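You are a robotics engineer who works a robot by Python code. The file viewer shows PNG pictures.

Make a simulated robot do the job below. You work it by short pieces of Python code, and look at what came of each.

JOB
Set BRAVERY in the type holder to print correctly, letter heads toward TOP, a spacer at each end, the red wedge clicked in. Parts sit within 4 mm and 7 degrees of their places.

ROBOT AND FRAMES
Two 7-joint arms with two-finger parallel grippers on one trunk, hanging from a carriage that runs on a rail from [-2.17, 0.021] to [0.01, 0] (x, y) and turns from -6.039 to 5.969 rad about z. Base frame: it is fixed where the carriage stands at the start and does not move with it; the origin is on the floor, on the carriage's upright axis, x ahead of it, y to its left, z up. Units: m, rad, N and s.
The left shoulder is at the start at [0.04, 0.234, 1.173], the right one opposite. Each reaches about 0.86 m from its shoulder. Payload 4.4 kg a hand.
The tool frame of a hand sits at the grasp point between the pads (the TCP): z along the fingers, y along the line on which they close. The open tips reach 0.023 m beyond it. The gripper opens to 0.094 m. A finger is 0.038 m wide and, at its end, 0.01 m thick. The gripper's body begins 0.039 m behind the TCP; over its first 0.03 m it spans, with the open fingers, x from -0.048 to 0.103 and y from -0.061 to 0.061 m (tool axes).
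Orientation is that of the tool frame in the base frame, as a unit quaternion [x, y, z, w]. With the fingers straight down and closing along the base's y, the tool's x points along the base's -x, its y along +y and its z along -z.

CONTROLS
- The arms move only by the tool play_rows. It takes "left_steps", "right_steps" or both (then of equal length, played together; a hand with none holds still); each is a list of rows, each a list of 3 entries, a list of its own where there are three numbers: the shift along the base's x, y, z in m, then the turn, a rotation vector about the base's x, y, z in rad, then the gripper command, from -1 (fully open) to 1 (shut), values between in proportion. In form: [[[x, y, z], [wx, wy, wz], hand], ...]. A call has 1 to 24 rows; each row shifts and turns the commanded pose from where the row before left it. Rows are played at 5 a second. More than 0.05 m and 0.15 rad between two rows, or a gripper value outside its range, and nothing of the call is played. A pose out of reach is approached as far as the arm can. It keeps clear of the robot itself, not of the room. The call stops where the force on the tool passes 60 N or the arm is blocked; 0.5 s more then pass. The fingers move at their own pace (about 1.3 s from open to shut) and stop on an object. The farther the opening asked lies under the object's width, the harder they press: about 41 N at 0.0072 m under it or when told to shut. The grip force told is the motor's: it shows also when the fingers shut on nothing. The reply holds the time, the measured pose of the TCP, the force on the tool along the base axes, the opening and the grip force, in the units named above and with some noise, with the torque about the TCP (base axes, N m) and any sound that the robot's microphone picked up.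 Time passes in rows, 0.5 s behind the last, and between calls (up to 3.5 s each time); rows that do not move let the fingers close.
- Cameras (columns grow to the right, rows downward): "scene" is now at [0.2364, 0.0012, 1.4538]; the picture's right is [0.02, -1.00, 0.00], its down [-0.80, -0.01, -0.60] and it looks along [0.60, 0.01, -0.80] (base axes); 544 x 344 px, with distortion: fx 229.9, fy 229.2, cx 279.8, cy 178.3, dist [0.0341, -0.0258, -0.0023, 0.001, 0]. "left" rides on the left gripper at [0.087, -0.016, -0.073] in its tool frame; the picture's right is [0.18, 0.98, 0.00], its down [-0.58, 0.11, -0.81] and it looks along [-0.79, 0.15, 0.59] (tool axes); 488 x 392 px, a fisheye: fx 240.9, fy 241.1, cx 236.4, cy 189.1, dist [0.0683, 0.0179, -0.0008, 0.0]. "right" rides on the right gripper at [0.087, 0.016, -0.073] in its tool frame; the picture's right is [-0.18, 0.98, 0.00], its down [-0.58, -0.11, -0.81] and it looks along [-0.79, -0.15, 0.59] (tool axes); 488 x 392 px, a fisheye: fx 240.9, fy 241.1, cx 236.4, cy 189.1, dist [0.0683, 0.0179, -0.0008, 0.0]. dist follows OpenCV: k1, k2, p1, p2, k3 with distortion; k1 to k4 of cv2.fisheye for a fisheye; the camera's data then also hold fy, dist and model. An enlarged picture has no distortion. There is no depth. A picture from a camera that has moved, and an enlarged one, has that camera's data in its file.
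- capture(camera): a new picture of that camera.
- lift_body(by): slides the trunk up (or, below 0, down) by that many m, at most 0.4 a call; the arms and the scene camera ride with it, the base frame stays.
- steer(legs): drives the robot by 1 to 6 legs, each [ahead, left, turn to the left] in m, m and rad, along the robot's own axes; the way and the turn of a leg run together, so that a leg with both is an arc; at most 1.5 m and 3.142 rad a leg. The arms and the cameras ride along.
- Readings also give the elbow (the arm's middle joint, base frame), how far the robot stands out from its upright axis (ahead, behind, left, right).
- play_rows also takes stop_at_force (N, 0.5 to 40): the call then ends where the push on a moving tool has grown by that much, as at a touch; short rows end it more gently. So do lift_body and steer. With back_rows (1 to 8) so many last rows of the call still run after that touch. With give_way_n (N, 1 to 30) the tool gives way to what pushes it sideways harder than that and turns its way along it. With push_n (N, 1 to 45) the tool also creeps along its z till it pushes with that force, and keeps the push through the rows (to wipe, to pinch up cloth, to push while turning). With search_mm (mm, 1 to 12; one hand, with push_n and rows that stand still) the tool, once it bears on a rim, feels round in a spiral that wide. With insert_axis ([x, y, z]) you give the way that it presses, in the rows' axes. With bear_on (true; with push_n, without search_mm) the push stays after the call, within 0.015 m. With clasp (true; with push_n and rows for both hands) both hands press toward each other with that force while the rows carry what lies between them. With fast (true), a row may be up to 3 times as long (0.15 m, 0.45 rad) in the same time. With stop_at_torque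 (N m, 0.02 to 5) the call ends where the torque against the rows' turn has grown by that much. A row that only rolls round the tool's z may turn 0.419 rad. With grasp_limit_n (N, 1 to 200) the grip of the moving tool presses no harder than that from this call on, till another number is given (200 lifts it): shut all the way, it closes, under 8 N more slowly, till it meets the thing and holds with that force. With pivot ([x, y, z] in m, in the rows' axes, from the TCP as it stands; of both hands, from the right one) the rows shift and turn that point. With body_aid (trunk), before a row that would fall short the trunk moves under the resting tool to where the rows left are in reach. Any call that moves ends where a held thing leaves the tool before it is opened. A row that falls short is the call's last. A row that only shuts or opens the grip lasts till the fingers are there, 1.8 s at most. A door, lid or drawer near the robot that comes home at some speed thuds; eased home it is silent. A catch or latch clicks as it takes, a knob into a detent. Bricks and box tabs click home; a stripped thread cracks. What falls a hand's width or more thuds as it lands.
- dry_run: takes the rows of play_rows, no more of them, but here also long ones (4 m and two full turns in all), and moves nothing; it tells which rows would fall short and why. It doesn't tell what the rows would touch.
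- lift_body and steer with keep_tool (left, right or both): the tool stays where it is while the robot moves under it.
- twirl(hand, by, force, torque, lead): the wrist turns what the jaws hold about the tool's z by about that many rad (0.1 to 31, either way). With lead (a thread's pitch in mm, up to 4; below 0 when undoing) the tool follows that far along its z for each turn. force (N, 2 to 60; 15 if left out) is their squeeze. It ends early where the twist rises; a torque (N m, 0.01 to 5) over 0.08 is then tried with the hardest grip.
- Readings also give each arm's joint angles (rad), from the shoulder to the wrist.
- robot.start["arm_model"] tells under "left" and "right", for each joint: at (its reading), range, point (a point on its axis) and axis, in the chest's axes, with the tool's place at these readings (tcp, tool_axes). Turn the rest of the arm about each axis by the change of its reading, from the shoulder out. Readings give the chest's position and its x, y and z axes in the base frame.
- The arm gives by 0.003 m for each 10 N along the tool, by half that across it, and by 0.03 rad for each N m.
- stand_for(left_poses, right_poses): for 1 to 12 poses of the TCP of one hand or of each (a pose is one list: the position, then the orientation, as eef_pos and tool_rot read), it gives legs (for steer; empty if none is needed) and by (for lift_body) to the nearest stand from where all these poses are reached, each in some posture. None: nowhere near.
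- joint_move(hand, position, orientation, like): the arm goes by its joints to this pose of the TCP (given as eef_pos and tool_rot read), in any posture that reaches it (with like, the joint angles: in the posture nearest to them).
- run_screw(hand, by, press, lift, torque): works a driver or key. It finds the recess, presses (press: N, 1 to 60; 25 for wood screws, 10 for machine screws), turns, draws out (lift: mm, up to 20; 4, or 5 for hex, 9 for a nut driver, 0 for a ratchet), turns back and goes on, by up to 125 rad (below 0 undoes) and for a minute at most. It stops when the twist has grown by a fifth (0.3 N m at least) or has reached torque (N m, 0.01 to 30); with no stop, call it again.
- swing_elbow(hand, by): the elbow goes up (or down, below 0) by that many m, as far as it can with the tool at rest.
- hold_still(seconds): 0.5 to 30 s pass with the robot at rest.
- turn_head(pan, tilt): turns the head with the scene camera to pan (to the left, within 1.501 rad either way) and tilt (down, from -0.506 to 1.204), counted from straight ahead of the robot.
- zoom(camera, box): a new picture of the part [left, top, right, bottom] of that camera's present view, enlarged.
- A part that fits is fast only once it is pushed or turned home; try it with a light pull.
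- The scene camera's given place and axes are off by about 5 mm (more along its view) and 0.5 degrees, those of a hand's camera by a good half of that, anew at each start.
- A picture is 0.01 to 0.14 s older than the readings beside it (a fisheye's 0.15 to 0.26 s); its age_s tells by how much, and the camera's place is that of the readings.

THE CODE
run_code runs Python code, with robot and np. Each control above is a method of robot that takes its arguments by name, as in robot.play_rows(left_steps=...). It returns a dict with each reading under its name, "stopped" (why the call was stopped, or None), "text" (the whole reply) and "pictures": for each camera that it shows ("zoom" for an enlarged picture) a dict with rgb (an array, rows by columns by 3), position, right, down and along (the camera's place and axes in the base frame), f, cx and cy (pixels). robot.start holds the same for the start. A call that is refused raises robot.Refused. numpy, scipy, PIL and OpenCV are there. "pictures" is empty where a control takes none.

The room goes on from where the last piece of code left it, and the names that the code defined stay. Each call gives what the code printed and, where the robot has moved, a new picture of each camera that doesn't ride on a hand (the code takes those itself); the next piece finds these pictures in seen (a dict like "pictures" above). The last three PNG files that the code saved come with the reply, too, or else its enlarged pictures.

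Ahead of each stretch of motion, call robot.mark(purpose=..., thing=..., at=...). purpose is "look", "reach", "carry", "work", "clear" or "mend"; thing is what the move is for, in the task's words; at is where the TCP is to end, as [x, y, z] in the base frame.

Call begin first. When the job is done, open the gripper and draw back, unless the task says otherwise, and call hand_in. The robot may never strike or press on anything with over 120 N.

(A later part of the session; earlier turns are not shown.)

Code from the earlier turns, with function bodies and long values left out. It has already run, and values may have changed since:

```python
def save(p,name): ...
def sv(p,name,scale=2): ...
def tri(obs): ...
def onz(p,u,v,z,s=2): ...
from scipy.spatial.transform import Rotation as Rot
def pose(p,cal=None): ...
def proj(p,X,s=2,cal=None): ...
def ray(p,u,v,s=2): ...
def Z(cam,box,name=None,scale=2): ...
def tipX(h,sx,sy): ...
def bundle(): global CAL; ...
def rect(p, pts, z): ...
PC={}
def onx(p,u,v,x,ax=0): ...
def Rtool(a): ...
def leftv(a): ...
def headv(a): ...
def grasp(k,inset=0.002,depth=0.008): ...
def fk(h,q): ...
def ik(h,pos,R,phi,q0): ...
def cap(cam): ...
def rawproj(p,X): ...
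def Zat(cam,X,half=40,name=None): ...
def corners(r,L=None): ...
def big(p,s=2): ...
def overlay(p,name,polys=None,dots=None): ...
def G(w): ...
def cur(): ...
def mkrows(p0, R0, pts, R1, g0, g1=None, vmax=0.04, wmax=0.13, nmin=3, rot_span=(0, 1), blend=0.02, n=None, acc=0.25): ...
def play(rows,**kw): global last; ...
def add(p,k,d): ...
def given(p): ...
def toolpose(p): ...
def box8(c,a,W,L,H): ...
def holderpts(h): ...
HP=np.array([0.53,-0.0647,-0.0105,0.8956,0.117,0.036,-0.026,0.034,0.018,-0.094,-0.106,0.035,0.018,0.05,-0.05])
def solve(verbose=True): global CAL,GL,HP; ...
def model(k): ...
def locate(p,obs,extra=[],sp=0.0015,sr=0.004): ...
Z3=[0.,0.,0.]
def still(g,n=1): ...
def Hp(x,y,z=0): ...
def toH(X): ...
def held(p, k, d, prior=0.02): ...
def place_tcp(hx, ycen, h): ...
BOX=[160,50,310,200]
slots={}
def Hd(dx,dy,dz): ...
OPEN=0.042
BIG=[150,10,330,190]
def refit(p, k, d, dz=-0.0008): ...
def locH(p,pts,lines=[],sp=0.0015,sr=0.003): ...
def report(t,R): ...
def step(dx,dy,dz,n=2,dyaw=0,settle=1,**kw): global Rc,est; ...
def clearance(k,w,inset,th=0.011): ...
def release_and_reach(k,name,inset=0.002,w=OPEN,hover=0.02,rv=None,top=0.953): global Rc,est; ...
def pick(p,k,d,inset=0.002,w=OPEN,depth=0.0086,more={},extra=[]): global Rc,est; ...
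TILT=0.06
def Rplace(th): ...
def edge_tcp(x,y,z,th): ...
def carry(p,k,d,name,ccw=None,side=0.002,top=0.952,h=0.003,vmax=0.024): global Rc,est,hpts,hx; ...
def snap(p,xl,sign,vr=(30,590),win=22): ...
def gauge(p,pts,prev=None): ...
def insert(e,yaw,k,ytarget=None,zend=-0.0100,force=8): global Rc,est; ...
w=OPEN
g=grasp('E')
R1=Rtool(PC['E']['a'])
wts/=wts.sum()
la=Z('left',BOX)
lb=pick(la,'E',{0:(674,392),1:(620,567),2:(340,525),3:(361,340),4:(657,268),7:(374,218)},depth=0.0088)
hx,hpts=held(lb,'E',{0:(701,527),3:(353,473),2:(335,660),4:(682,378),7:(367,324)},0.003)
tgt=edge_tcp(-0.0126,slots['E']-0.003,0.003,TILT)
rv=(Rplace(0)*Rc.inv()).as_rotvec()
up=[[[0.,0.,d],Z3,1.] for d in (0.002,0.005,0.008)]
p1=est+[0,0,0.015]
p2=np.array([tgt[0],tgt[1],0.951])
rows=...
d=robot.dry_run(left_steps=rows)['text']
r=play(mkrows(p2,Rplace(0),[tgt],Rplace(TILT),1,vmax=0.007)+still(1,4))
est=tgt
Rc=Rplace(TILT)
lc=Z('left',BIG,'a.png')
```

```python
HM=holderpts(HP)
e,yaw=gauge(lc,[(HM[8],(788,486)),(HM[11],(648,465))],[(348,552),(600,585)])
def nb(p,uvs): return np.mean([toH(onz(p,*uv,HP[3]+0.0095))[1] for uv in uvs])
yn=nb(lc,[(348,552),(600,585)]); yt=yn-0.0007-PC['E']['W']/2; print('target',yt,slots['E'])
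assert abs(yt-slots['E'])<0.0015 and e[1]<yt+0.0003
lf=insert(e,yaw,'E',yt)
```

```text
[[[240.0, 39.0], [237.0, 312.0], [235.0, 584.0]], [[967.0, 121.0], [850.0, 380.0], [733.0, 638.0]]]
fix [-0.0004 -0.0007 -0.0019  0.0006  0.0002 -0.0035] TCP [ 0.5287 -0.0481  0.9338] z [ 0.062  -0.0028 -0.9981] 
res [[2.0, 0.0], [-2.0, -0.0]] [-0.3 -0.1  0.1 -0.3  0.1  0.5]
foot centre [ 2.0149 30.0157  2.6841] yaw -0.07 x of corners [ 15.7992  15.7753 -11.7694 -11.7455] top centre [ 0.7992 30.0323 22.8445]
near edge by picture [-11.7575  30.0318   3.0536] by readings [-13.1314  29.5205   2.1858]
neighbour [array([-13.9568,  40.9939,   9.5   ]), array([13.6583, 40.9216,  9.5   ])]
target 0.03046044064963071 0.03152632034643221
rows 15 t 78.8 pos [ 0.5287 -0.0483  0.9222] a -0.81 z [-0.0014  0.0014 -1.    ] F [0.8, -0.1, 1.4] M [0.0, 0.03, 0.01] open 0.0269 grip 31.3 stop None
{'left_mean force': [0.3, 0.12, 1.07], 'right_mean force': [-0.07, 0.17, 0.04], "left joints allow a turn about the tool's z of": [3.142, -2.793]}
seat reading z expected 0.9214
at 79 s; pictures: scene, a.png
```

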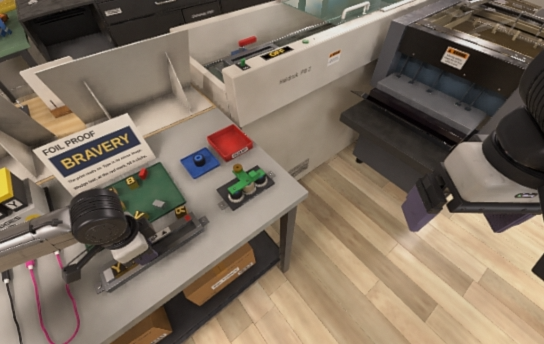

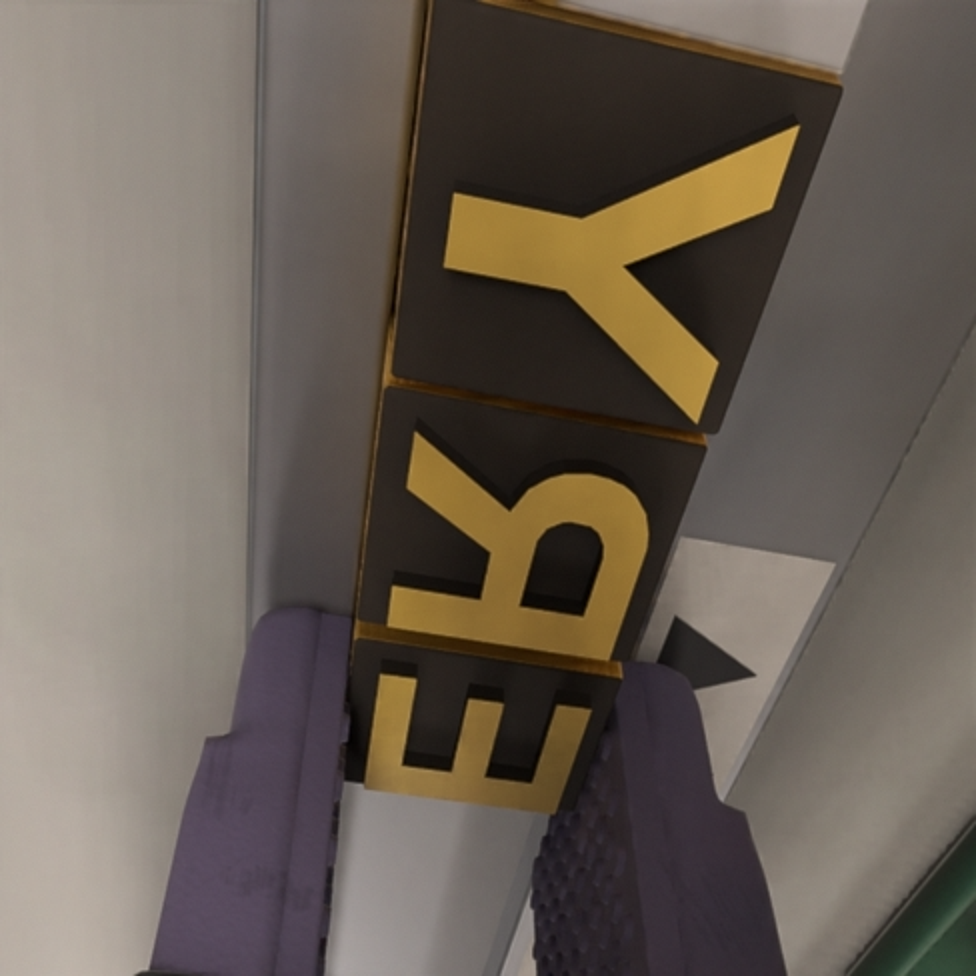

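```python
e,yaw=gauge(lf,[(HM[8],(836,562)),(HM[11],(681,536))],[(358,621),(621,663),(384,386),(706,445),(392,374),(716,435),(843,87)])
step(0,0.0026,0.0002,n=3,settle=4,stop_at_force=6)
lf=Z('left',BIG,'a.png')
```

```text
[[[255.0, 31.0], [250.0, 308.0], [245.0, 585.0]], [[947.0, 378.0], [882.0, 503.0], [817.0, 628.0]]]
fix [ 0.0002 -0.001  -0.0003 -0.0003  0.0002 -0.0016] TCP [ 0.5286 -0.0484  0.9213] z [-0.0003  0.0029 -1.    ] 
res [[1.0, 1.0], [2.0, 0.0]] [-0.2  0.   0.3  0.   0.4  0.8]
foot centre [-0.2354 29.8574 -9.7646] yaw -0.06 x of corners [ 13.572   13.5518 -14.0429 -14.0227] top centre [-0.1917 29.7763 10.4323]
near edge by picture [-14.0328  29.8715  -8.5347] by readings [-14.0664  29.8503  -9.0573]
neighbour [array([-13.992 ,  40.7601,   9.5   ]), array([13.0745, 40.6449,  9.5   ]), array([-14.148 ,  63.5701,   9.5   ]), array([13.5766, 63.7126,  9.5   ]), array([-13.6208,  64.626 ,   9.5   ]), array([14.1059, 64.6831,  9.5   ]), array([13.9463, 88.5408,  9.5   ])]
rows 7 t 80.4 pos [ 0.5296 -0.0455  0.9232] a -0.81 z [-0.0014  0.0014 -1.    ] F [0.5, -0.8, -0.3] M [-0.01, 0.01, 0.01] open 0.0269 grip 31.6 stop None
{'left_mean force': [0.35, -0.81, -0.07], 'right_mean force': [0.16, 0.1, -0.34], "left joints allow a turn about the tool's z of": [3.142, -2.793]}
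at 80 s; pictures: scene, a.png
```

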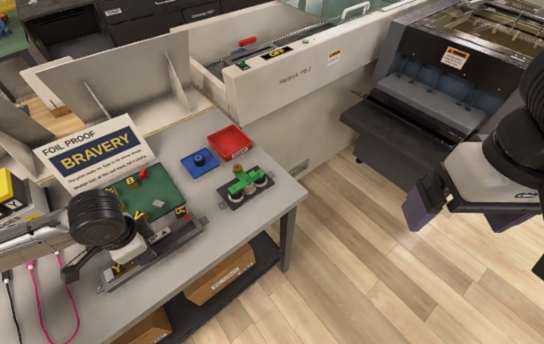

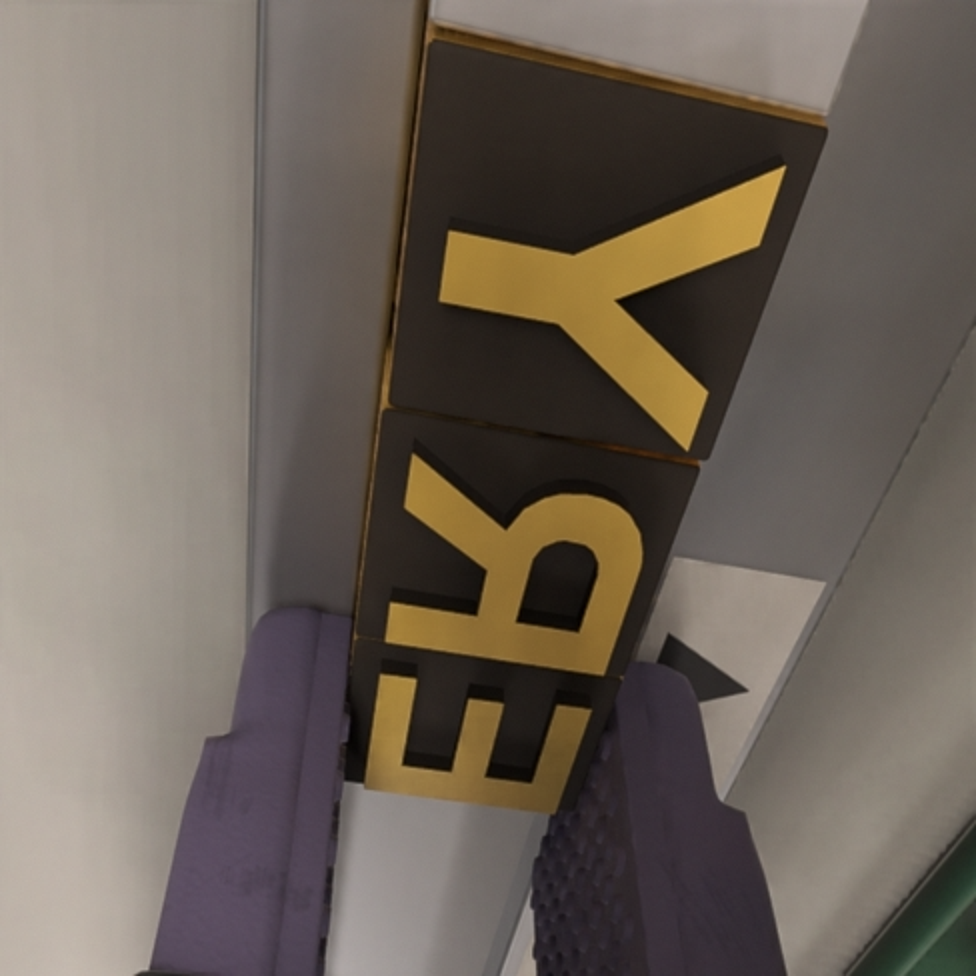

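```python
PC['E'].update(c=Hp(0,slots['E'],0.010),a=HP[2])
release_and_reach('V',('letter E','letter V'))
la=Z('left',BOX); overlay(la,'a.png')
s5=Zat('scene',Hp(0,0.06,0.005),36); overlay(s5,'b.png',[],np.concatenate([model(k)[:4] for k in ('Y','R1','E')]+[HM]))
```

```text
rows 1 t 81.4 pos [ 0.5295 -0.0455  0.9232] a -0.81 z [-0.0014  0.0014 -1.    ] F [0.2, 0.6, -0.2] M [0.0, -0.01, -0.01] open 0.0425 grip 0.0 stop None
{'left_mean force': [0.22, -0.18, -0.21], 'right_mean force': [0.09, 0.13, 0.14], "left joints allow a turn about the tool's z of": [3.142, -2.793]}
rows 13 t 84.1 pos [ 0.6281 -0.0743  0.936 ] a -56.65 z [-0.0044  0.0008 -1.    ] F [-0.1, -0.8, -0.2] M [0.02, -0.02, -0.01] open 0.0425 grip 0.1 stop None
{'left_mean force': [0.23, 0.0, 0.13], 'right_mean force': [-0.03, -0.22, 0.03], "left joints allow a turn about the tool's z of": [1.745, -4.014]}
aim [ 0.6286 -0.0749  0.9382]
at 84 s; pictures: scene, a.png, b.png
```

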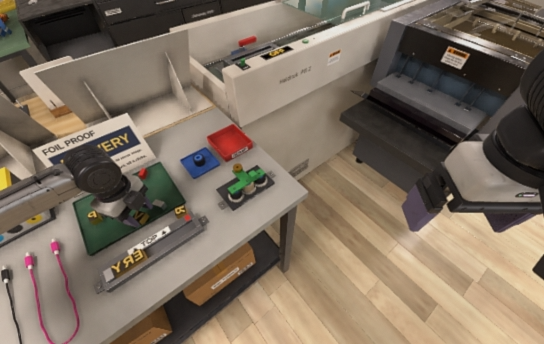

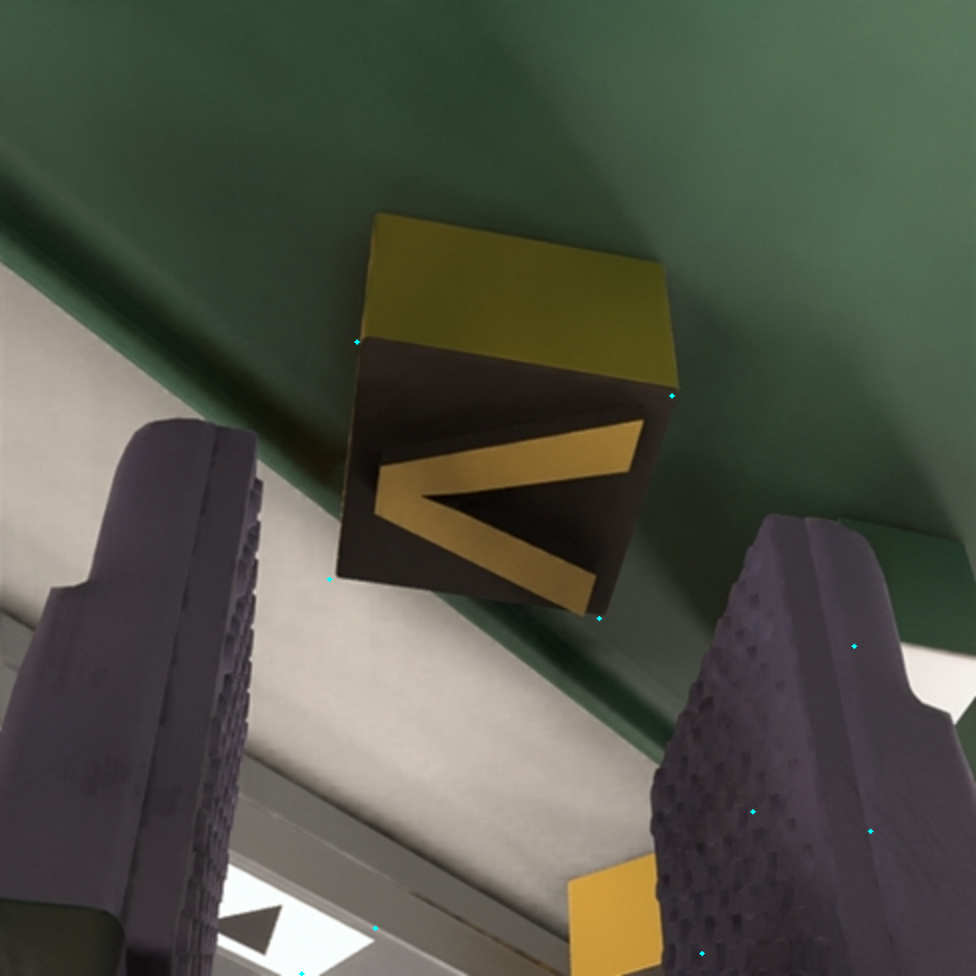

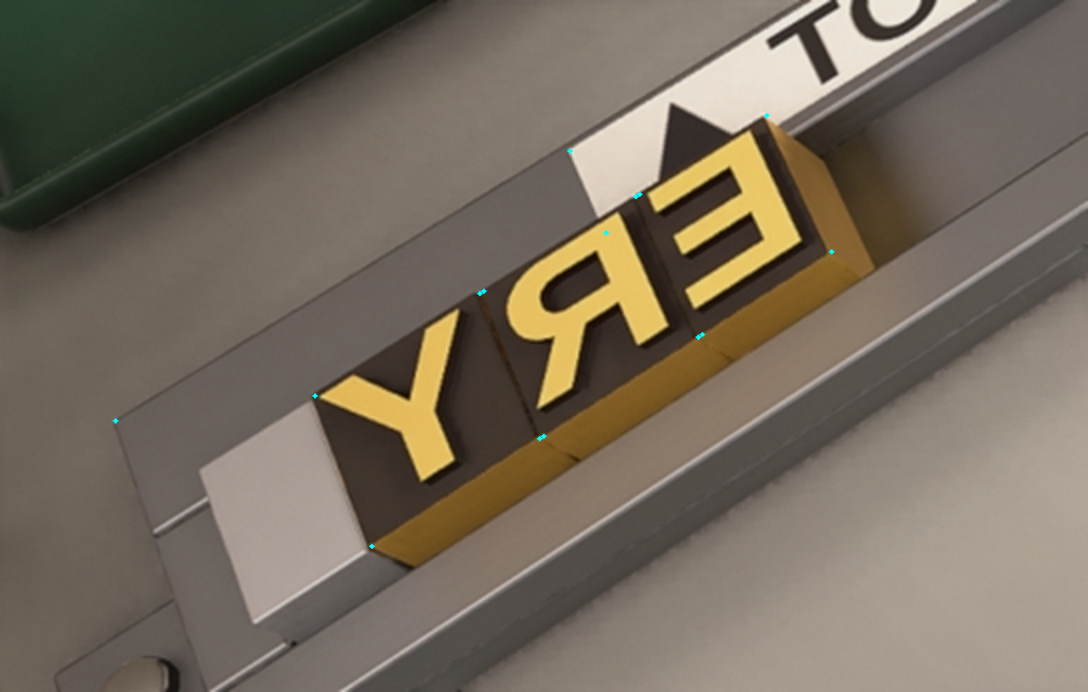

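```python
lb=pick(la,'V',{0:(680,389),1:(605,616),2:(336,577),3:(362,336),4:(662,263),7:(376,212)},depth=0.0088)
```

```text
fix [-0.0012 -0.0006 -0.0016 -0.002   0.0011 -0.0035] res 1.3 TCP [ 0.6276 -0.0758  0.9362] a -56.77 z [-0.0029 -0.0053 -1.    ]
delta [ 0.0011  0.0008 -0.0187]
rows 6 t 86.1 pos [ 0.6307 -0.0738  0.918 ] a -56.54 z [-0.0044  0.0008 -1.    ] F [-0.3, -0.2, -0.6] M [-0.04, -0.01, -0.04] open 0.0274 grip 31.3 stop None
{'left_mean force': [0.0, 0.07, -0.11], 'right_mean force': [0.02, 0.0, 0.1], "left joints allow a turn about the tool's z of": [1.745, -4.189]}
at 86 s; pictures: scene, a.png
```

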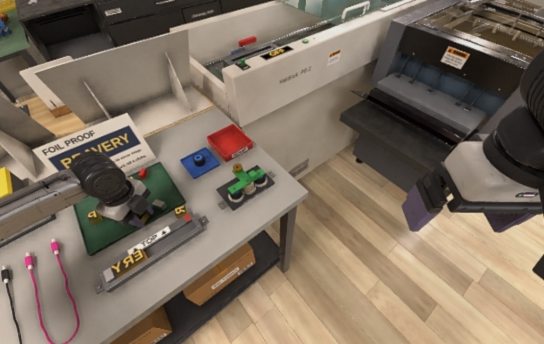

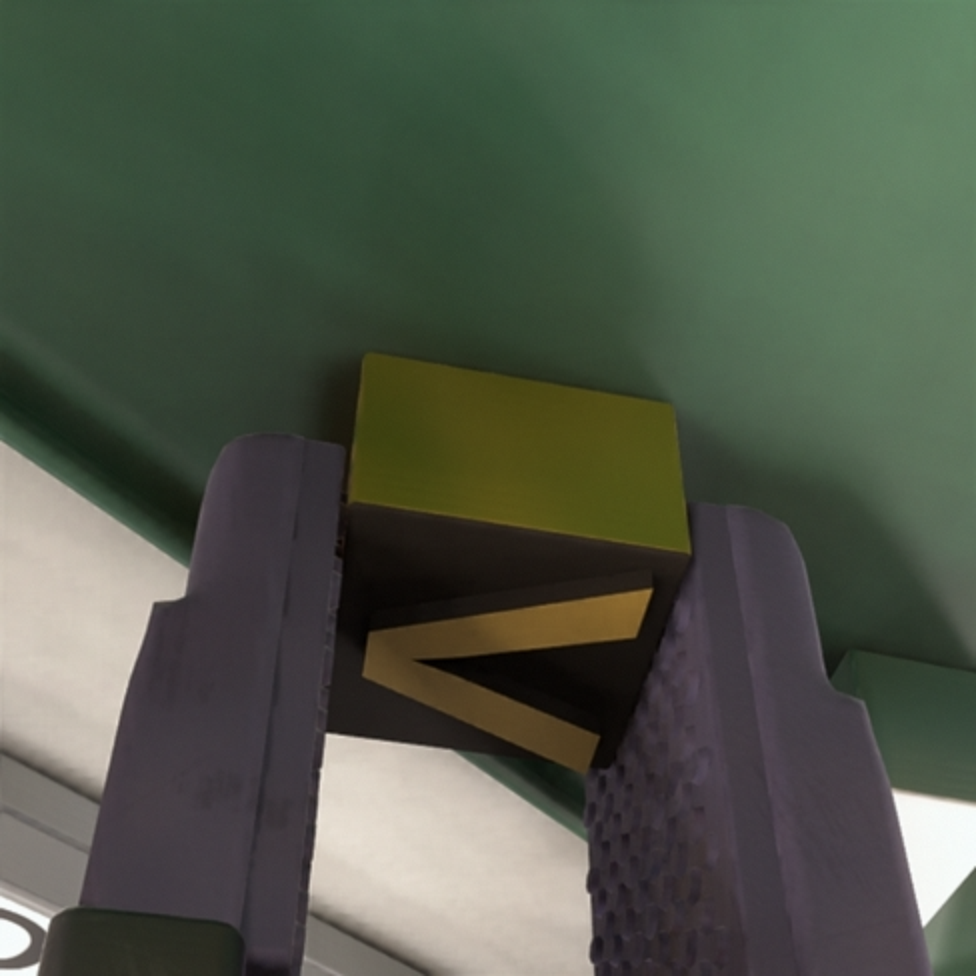

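```python
lc=carry(lb,'V',{0:(691,554),3:(350,502),2:(327,732),4:(674,405),7:(364,351)},'letter V',side=0.003,vmax=0.015)
```

```text
held V [ 0.0065  0.0002  0.0145  0.0004  0.0033 -0.0037] res 3.8
turn [-0.03   -0.0548  0.9738]
rows 18 t 89.8 pos [ 0.528  -0.0673  0.935 ] a -0.90 z [ 0.0537 -0.0032 -0.9986] F [0.1, -1.1, -1.3] M [-0.02, 0.0, -0.04] open 0.0271 grip 31.2 stop None
{'left_mean force': [-0.25, 0.08, -1.42], 'right_mean force': [0.05, 0.34, 0.02], "left joints allow a turn about the tool's z of": [3.142, -2.793]}
aim [ 0.5277 -0.067   0.9352]
at 90 s; pictures: scene, a.png
```

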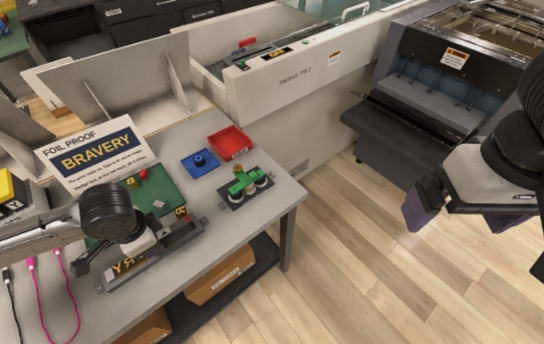

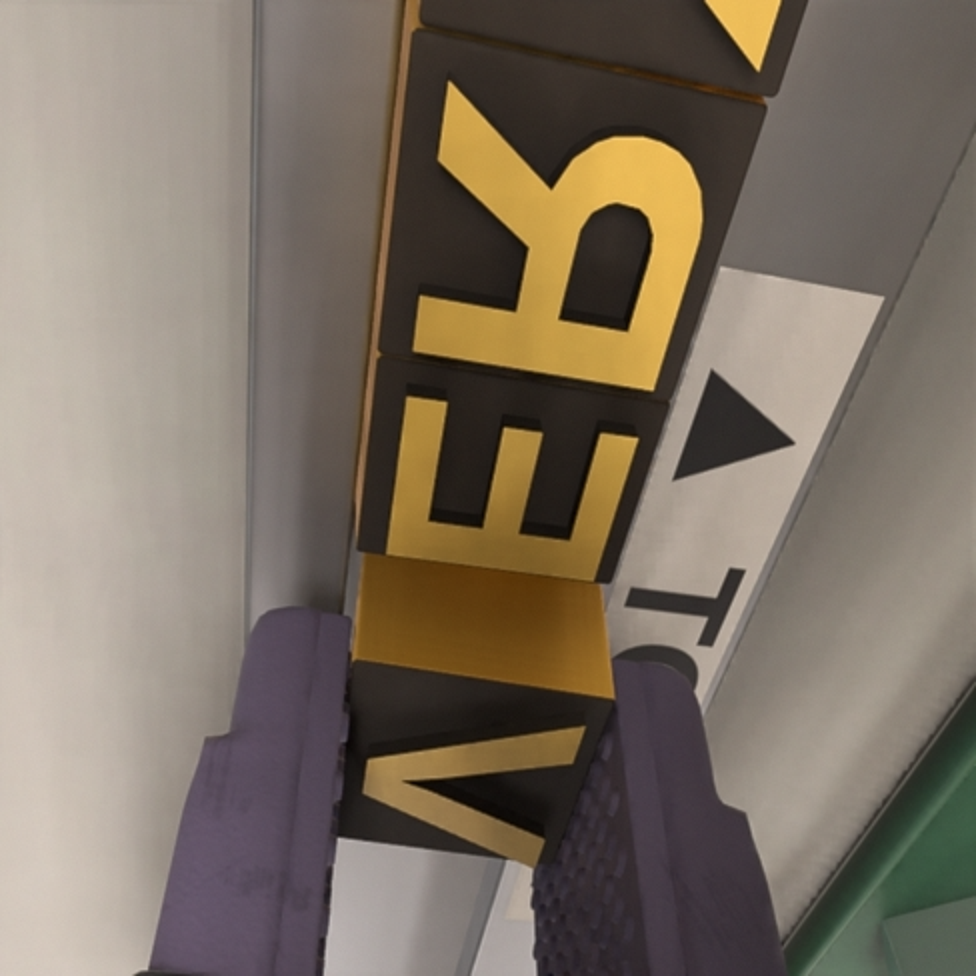

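```python
def nb(p,uvs): return np.mean([toH(onz(p,*uv,HP[3]+0.0103))[1] for uv in uvs])
def setin(p,k,pts,prev,gap=0.0002):
    e,yaw=gauge(p,pts)
    yn=nb(p,prev); yt=yn-gap-PC[k]['W']/2; print('target',yt,slots[k])
    assert abs(yt-slots[k])<0.002 and e[1]<yt+0.0003 and abs(yaw)<1.2
    return insert(e,yaw,k,yt)
lf=setin(lc,'V',[(HM[8],(885,296)),(HM[11],(721,266)),(HM[10],(503,918))],[(357,549),(611,584)])
```

```text
[[[251.0, 43.0], [248.0, 313.0], [244.0, 583.0]], [[942.0, 202.0], [842.0, 420.0], [743.0, 638.0]]]
fix [ 0.0009 -0.0006 -0.0005 -0.0019  0.0003 -0.0015] TCP [ 0.5277 -0.0678  0.9337] z [ 0.0543 -0.0044 -0.9985] 
res [[1.0, 1.0], [1.0, -0.0], [0.0, 5.0]] [-0.2 -0.1 -0.1  0.   0.5  1.1]
foot centre [1.0703 3.9804 2.2991] yaw -0.25 x of corners [ 14.9064  14.7885 -12.7659 -12.648 ] top centre [-0.0191  3.9881 22.4668]
near edge by picture [-12.7069   4.0416   2.755 ] by readings [-12.4738   4.4651   2.6958]
target 0.00871762671182269 0.007786852662898658
Traceback (most recent call last):
  File "code53", line 8, in <module>
    lf=setin(lc,'V',[(HM[8],(885,296)),(HM[11],(721,266)),(HM[10],(503,918))],[(357,549),(611,584)])
  File "code53", line 7, in setin
    return insert(e,yaw,k,yt)
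  File "code44", line 6, in insert
    assert abs(e[0]+0.0126)<0.002 and abs(yt-e[1])<0.004 and 0.001<e[2]<0.006
           ^^^^^^^^^^^^^^^^^^^^^^^^^^^^^^^^^^^^^^^^^^^^^^^^^^^^^^^^^^^^^^^^^^
AssertionError
at 90 s; pictures: none, as the robot has not moved
```

```python
def insert(e,yaw,k,ytarget=None,zend=-0.0098,force=8):
    global est,Rc
    yt=slots[k] if ytarget is None else ytarget
    y0=float(np.clip(e[1],yt-0.002,yt-0.0008))
    assert abs(e[0]+0.0126)<0.002 and abs(yt-e[1])<0.007 and 0.001<e[2]<0.006
    W=[(e[0],e[1],e[2],1),((e[0]-0.0129)/2 if e[0]>-0.0129 else -0.0129,(e[1]+y0)/2,(e[2]+0.0002)/2,1),(-0.0129,y0,0.0002,1),(-0.0131,y0,-0.001,1),(-0.014,y0,-0.0014,1),(-0.0147,y0,-0.0018,1),(-0.0147,y0,-0.0028,1),(-0.0146,y0,-0.0042,1)]
    for f in (0.25,0.5,0.75,1): W.append((-0.0146+0.0006*min(1,f*1.5),y0+(yt-y0)*min(1,f/0.75),-0.0042+(zend+0.0042)*f,max(0,1-f/0.75)))
    T=np.array([edge_tcp(x,y,z,TILT*q) for x,y,z,q in W]); rows=[]
    for i in range(len(W)-1):
        rv=-(W[i+1][3]-W[i][3])*TILT*leftv(HP[2])+np.array([0,0,-np.radians(yaw)*0.7 if i==0 else 0])
        rows.append([[float(v) for v in T[i+1]-T[i]],[float(v) for v in rv],1.])
    r=play(rows+still(1,3),stop_at_force=force)
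    est=est+T[-1]-T[0]; Rc=Rot.from_rotvec([0,0,-np.radians(yaw)*0.35])*Rplace(0)
    if r['stopped']: est,Rc=cur()
    print('seat reading z expected %.4f'%(0.9075+hx[2]))
    return Z('left',BIG,'a.png')
lf=setin(lc,'V',[(HM[8],(885,296)),(HM[11],(721,266)),(HM[10],(503,918))],[(357,549),(611,584)],gap=0.0005)
```

```text
[[[251.0, 43.0], [248.0, 313.0], [244.0, 583.0]], [[942.0, 202.0], [842.0, 420.0], [743.0, 638.0]]]
fix [ 0.0009 -0.0006 -0.0005 -0.0019  0.0003 -0.0015] TCP [ 0.5277 -0.0678  0.9337] z [ 0.0543 -0.0044 -0.9985] 
res [[1.0, 1.0], [1.0, -0.0], [0.0, 5.0]] [-0.2 -0.1 -0.1  0.   0.5  1.1]
foot centre [1.0703 3.9804 2.2991] yaw -0.25 x of corners [ 14.9064  14.7885 -12.7659 -12.648 ] top centre [-0.0191  3.9881 22.4668]
near edge by picture [-12.7069   4.0416   2.755 ] by readings [-12.4738   4.4651   2.6958]
target 0.008417626711822689 0.007786852662898658
rows 14 t 92.8 pos [ 0.5273 -0.0628  0.9226] a -0.49 z [ 0.0042 -0.0043 -1.    ] F [2.2, -1.3, -0.6] M [-0.06, -0.05, 0.02] open 0.0271 grip 30.5 stop None
{'left_mean force': [2.21, -1.25, -0.42], 'right_mean force': [0.02, -0.15, 0.26], "left joints allow a turn about the tool's z of": [3.142, -2.793]}
seat reading z expected 0.9220
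at 93 s; pictures: scene, a.png
```

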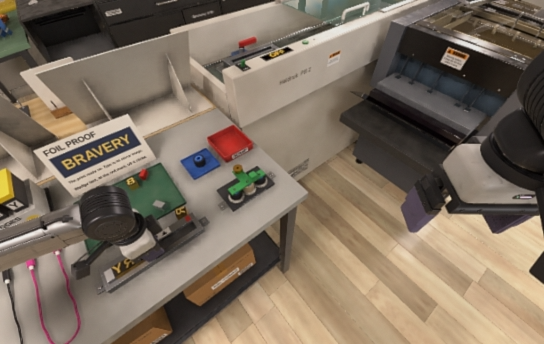

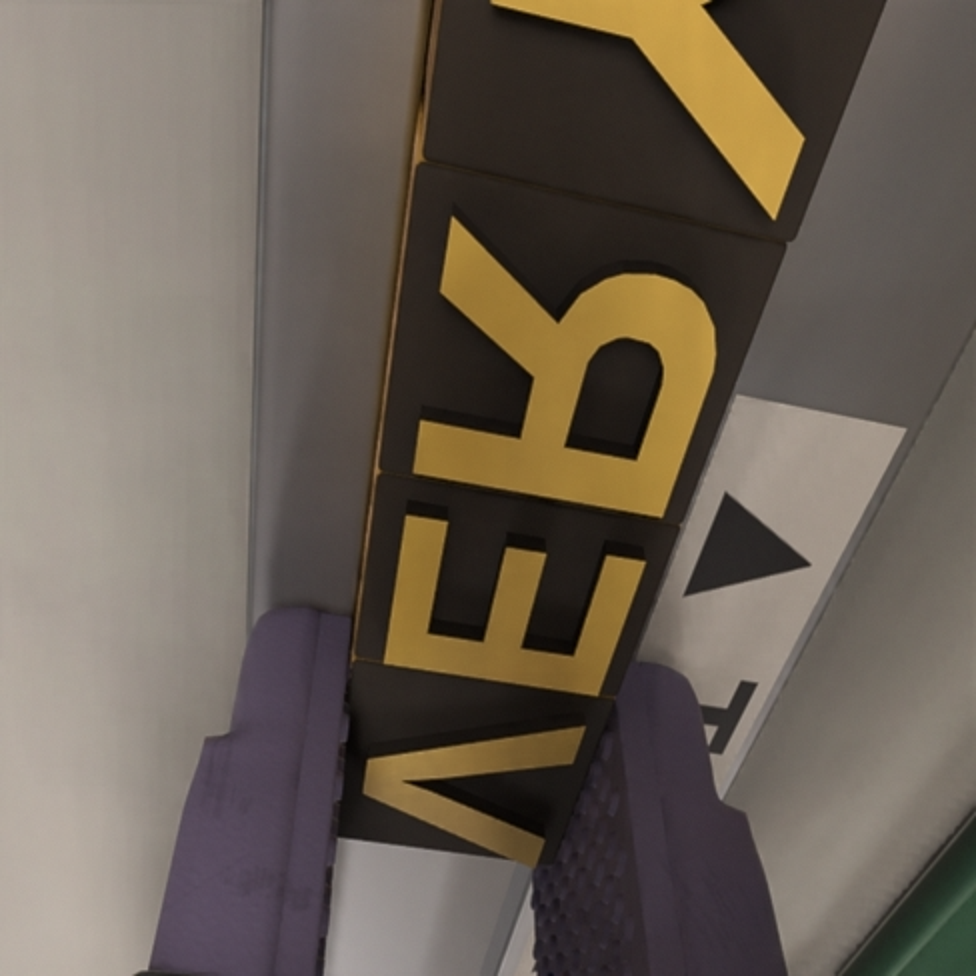

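```python
PC['V'].update(c=Hp(0,slots['V'],0.010),a=HP[2])
release_and_reach('A',('letter V','letter A'))
la=Z('left',BOX); overlay(la,'a.png')
s5=Zat('scene',Hp(0,0.045,0.005),40); overlay(s5,'b.png',[],np.concatenate([model(k)[:4] for k in ('Y','R1','E','V')]+[HM]))
```

```text
rows 1 t 93.8 pos [ 0.5281 -0.0614  0.9222] a -0.49 z [ 0.0042 -0.0043 -1.    ] F [-0.6, 0.9, 0.1] M [-0.03, 0.03, -0.01] open 0.0423 grip 0.0 stop None
{'left_mean force': [0.86, -0.52, 0.86], 'right_mean force': [-0.01, 0.02, 0.09], "left joints allow a turn about the tool's z of": [3.142, -2.793]}
rows 11 t 96.1 pos [ 0.7063 -0.0453  0.9399] a -1.46 z [-0.0028  0.     -1.    ] F [-0.2, 0.7, 0.0] M [0.03, -0.03, 0.0] open 0.0423 grip 0.0 stop None
{'left_mean force': [0.09, -0.03, -0.2], 'right_mean force': [0.35, 0.15, 0.05], "left joints allow a turn about the tool's z of": [2.443, -3.316]}
aim [ 0.7079 -0.0455  0.9382]
at 96 s; pictures: scene, a.png, b.png
```

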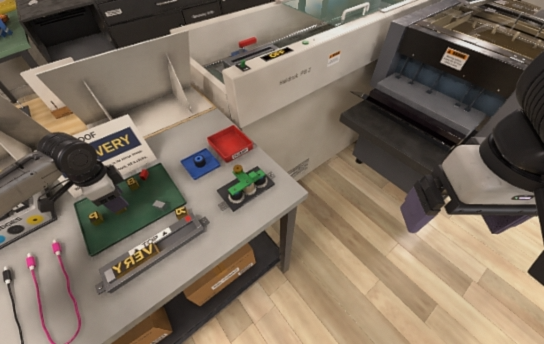

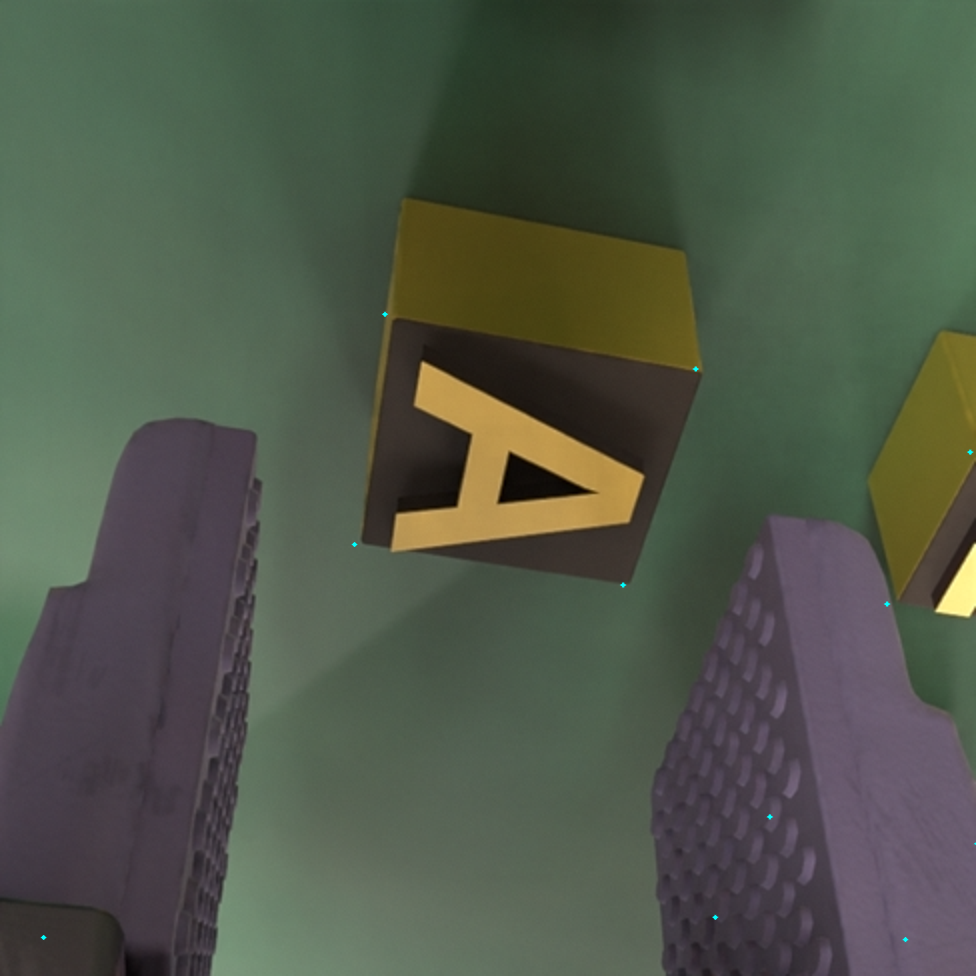

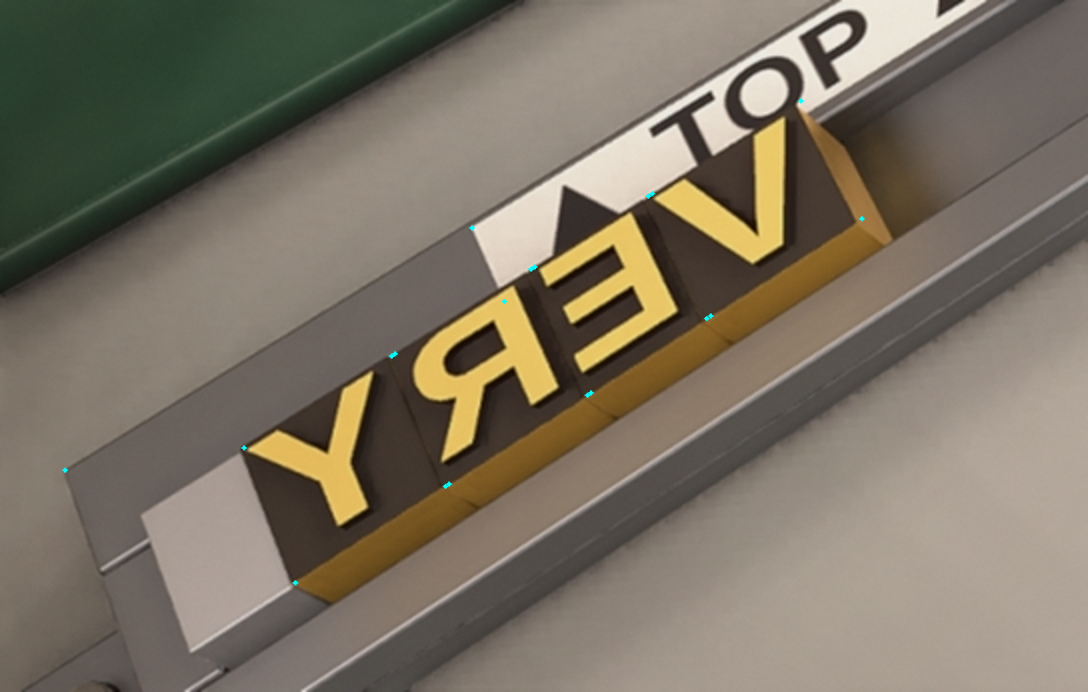

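```python
lb=pick(la,'A',{0:(703,373),1:(630,585),2:(361,543),3:(391,317),4:(685,252),7:(404,197)},depth=0.0086)
```

```text
fix [-0.0004 -0.0001 -0.0012 -0.0035  0.0023  0.0008] res 3.9 TCP [ 0.7058 -0.0467  0.9398] a -1.49 z [-0.0026 -0.0042 -1.    ]
delta [ 0.0021  0.0012 -0.0221]
rows 7 t 98.6 pos [ 0.7099 -0.0445  0.914 ] a -1.46 z [-0.0028  0.     -1.    ] F [0.1, 0.3, -0.5] M [0.0, -0.01, 0.01] open 0.0273 grip 29.6 stop None
{'left_mean force': [-0.03, -0.13, 0.07], 'right_mean force': [0.18, 0.05, -0.19], "left joints allow a turn about the tool's z of": [2.443, -3.491]}
at 99 s; pictures: scene, a.png
```

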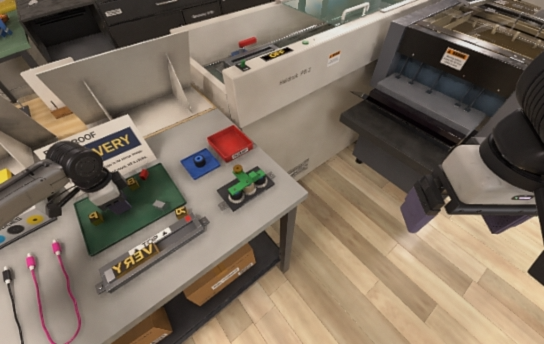

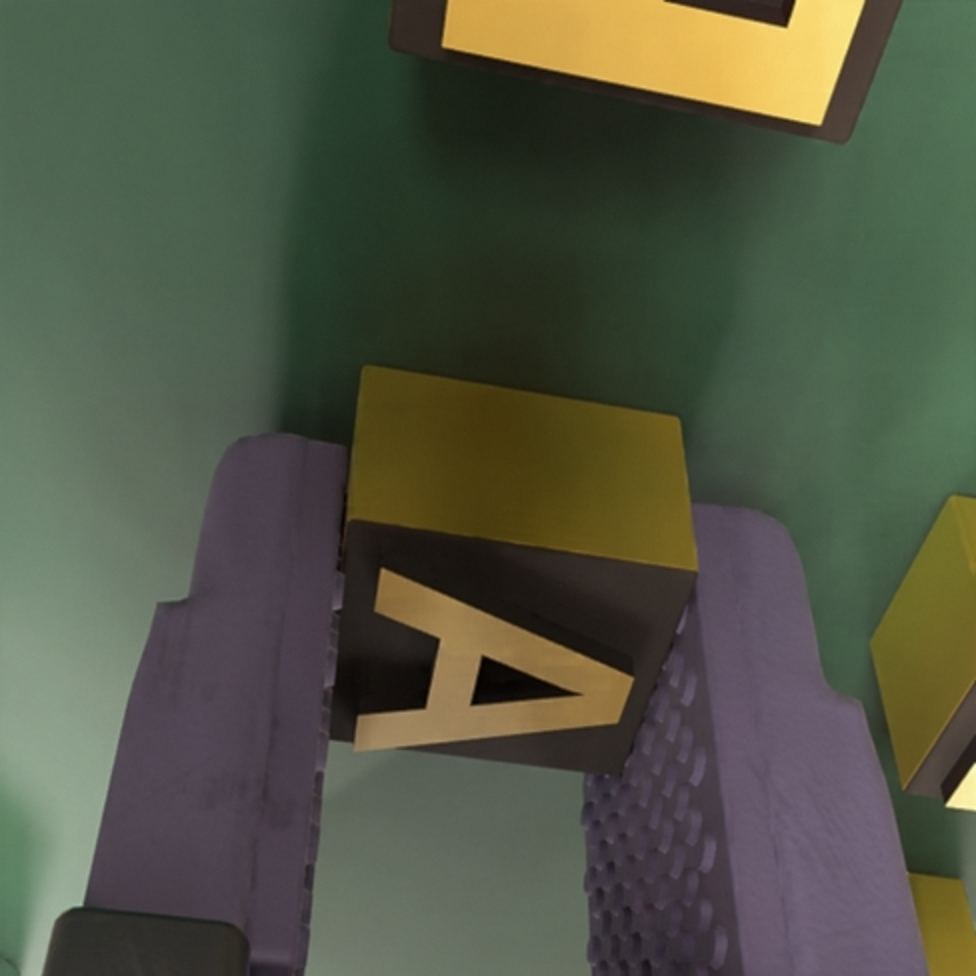

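```python
est=0.5*(est+cur()[0])
lc=carry(lb,'A',{0:(699,572),1:(621,775),3:(348,519),2:(328,739),4:(680,418),7:(363,364)},'letter A',side=0.002,vmax=0.02,h=0.0035)
```

```text
held A [ 0.0077  0.0003  0.0117  0.0008  0.0054 -0.006 ] res 3.6
turn [-0.0012 -0.06    0.014 ]
rows 20 t 102.7 pos [ 0.5283 -0.0929  0.9326] a -0.90 z [ 0.0523 -0.0047 -0.9986] F [0.2, -0.6, -1.5] M [-0.02, 0.01, -0.02] open 0.0272 grip 29.8 stop None
{'left_mean force': [0.01, -0.02, -1.35], 'right_mean force': [-0.16, 0.03, 0.27], "left joints allow a turn about the tool's z of": [3.142, -2.793]}
aim [ 0.5273 -0.0939  0.9329]
at 103 s; pictures: scene, a.png
```

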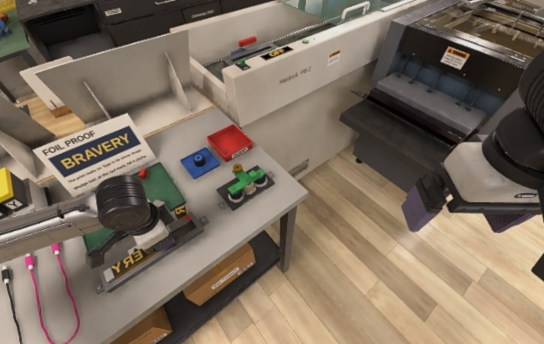

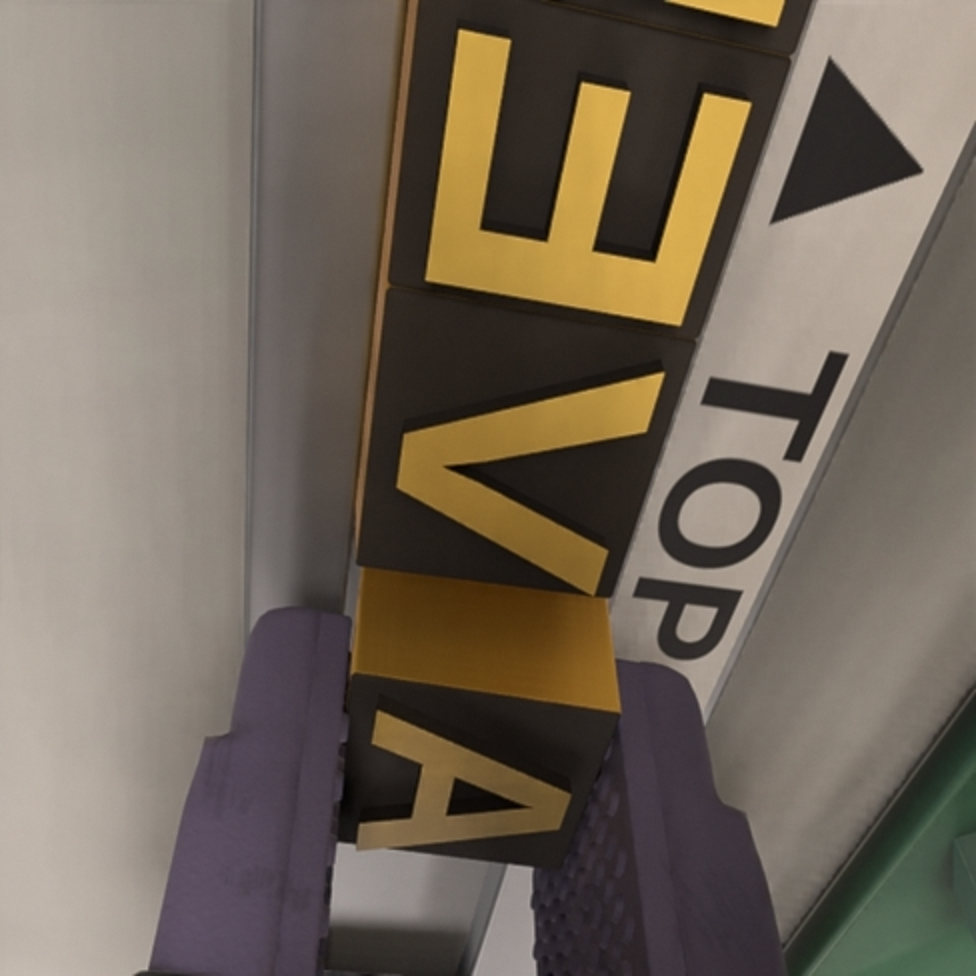

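```python
lf.pop('fix',None)
locH(lf,[(HM[8],(907,429)),(HM[11],(735,394))],[(-0.0261,snap(lf,-0.0261,-1)),(0.0357,snap(lf,0.0357,1,(30,640)))])
TRI=[onz(lf,*uv,HP[3]+0.0002) for uv in [(725,491),(812,564),(684,596)]]; print([toH(x)*1e3 for x in TRI])
def setin(p,k,pts,prev,gap=0.0009):
    e,yaw=gauge(p,pts)
    yn=nb(p,prev); yt=yn-gap-PC[k]['W']/2; print('target',yt,slots[k])
    assert abs(yt-slots[k])<0.0025 and e[1]<yt+0.0003 and abs(yaw)<1.2
    return insert(e,yaw,k,yt,zend=-0.0098+max(0,0.0140-hx[2]))
lcA=lc
lf=setin(lc,'A',list(zip(TRI,[(829,56),(925,171),(770,224)])),[(357,565),(608,598)])
```

```text
fix [ 0.     -0.0013 -0.0005  0.0001  0.0007 -0.0026] TCP [ 0.5284 -0.0626  0.9215] z [ 0.0045  0.0002 -1.    ] 
res [[1.0, 0.0], [3.0, 1.0]] [-0.2  0.   0.4  0.1  0.3  0.6]
[array([19.8172, 41.1684,  0.2   ]), array([31.7397, 35.3058,  0.2   ]), array([19.9527, 29.2209,  0.2   ])]
[[[252.0, 39.0], [248.0, 312.0], [243.0, 585.0]], [[953.0, 203.0], [863.0, 394.0], [773.0, 585.0]]]
fix [ 0.0001  0.0001 -0.001   0.0005  0.0003 -0.0009] TCP [ 0.5274 -0.0932  0.9319] z [ 0.0548 -0.0027 -0.9985] 
res [[-0.0, 1.0], [-1.0, -1.0], [1.0, -0.0]] [-0.1  0.   0.2 -0.2 -0.   0.3]
foot centre [  1.0619 -20.1018   3.3195] yaw 0.05 x of corners [ 14.8252  14.8531 -12.7013 -12.7292] top centre [ -0.0306 -20.1728  23.4869]
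near edge by picture [-12.7152 -20.1145   3.7731] by readings [-11.8939 -19.9039   3.0709]
target -0.017424329891569452 -0.018792919018503343
rows 14 t 105.7 pos [ 0.5287 -0.0916  0.9213] a -0.73 z [ 0.0014 -0.0014 -1.    ] F [-0.7, -1.0, -1.2] M [-0.03, -0.03, -0.01] open 0.0272 grip 29.6 stop None
{'left_mean force': [0.83, -0.24, -1.59], 'right_mean force': [-0.28, -0.08, 0.03], "left joints allow a turn about the tool's z of": [3.142, -2.793]}
seat reading z expected 0.9192
at 106 s; pictures: scene, a.png
```

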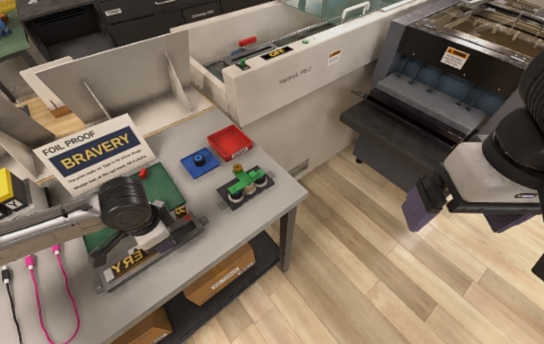

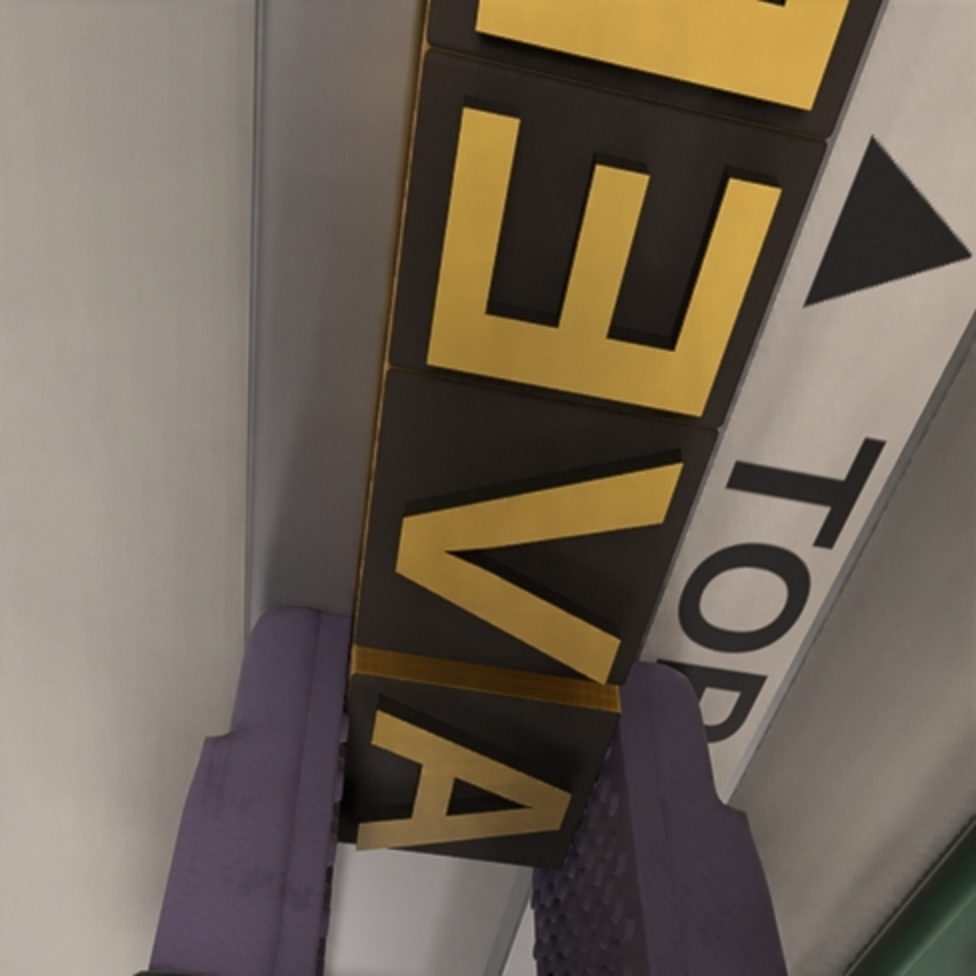

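```python
PC['A'].update(c=Hp(0,slots['A'],0.010),a=HP[2])
def release_and_reach(k,name,inset=0.002,w=OPEN,hover=0.02,rv=None,top=0.953):
    global est,Rc
    robot.mark(purpose='clear',thing=name[0],at=[float(v) for v in est+[0,0,0.02]])
    play(still(G(w),1))
    est=0.5*(est+cur()[0]-[0,0,0.0003]) if np.linalg.norm(est-cur()[0])<0.003 else cur()[0]
    g=grasp(k,inset); tgt=g+[0,0,hover]
    robot.mark(purpose='reach',thing=name[1],at=[float(v) for v in g])
    R1=Rtool(PC[k]['a']); Ltot=(top-est[2])+np.linalg.norm((tgt-est)[:2])+top-tgt[2]
    rows=mkrows(est,Rc,[np.array([est[0],est[1],top]),np.array([tgt[0],tgt[1],top]),tgt],R1 if rv is None else rv,G(w),vmax=0.028,wmax=0.148,rot_span=(0.014/Ltot,1),acc=0.35,blend=0.016)
    rows+=still(G(w),4)
    for i in range(0,len(rows),24):
        d=robot.dry_run(left_steps=rows[i:i+24])['text']; assert 'every row' in d,d
        r=play(rows[i:i+24]); assert not r['stopped']
    est=tgt; Rc=R1; print('aim',tgt)
release_and_reach('R2',('letter A','letter R'),inset=0.003,w=0.040)
la=Z('left',BOX); overlay(la,'a.png')
s5=Zat('scene',Hp(0,0.02,0.005),40); overlay(s5,'b.png',[],np.concatenate([model(k)[:4] for k in ('Y','R1','E','V','A')]+[HM]))
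```

```text
rows 1 t 106.5 pos [ 0.5287 -0.0915  0.9213] a -0.73 z [ 0.0014 -0.0014 -1.    ] F [-0.7, 0.3, -0.3] M [-0.02, 0.01, -0.02] open 0.0405 grip 0.1 stop None
{'left_mean force': [-0.02, -0.3, -0.43], 'right_mean force': [-0.02, 0.14, -0.05], "left joints allow a turn about the tool's z of": [3.142, -2.793]}
rows 19 t 110.4 pos [ 0.5932 -0.1639  0.9351] a 73.56 z [ 0.002  -0.0003 -1.    ] F [-0.4, 0.9, 0.0] M [0.0, 0.0, 0.03] open 0.0402 grip 0.0 stop None
{'left_mean force': [0.12, -0.02, 0.15], 'right_mean force': [0.06, -0.09, 0.27], "left joints allow a turn about the tool's z of": [4.189, -1.745]}
aim [ 0.5926 -0.1632  0.9346]
at 110 s; pictures: scene, a.png, b.png
```

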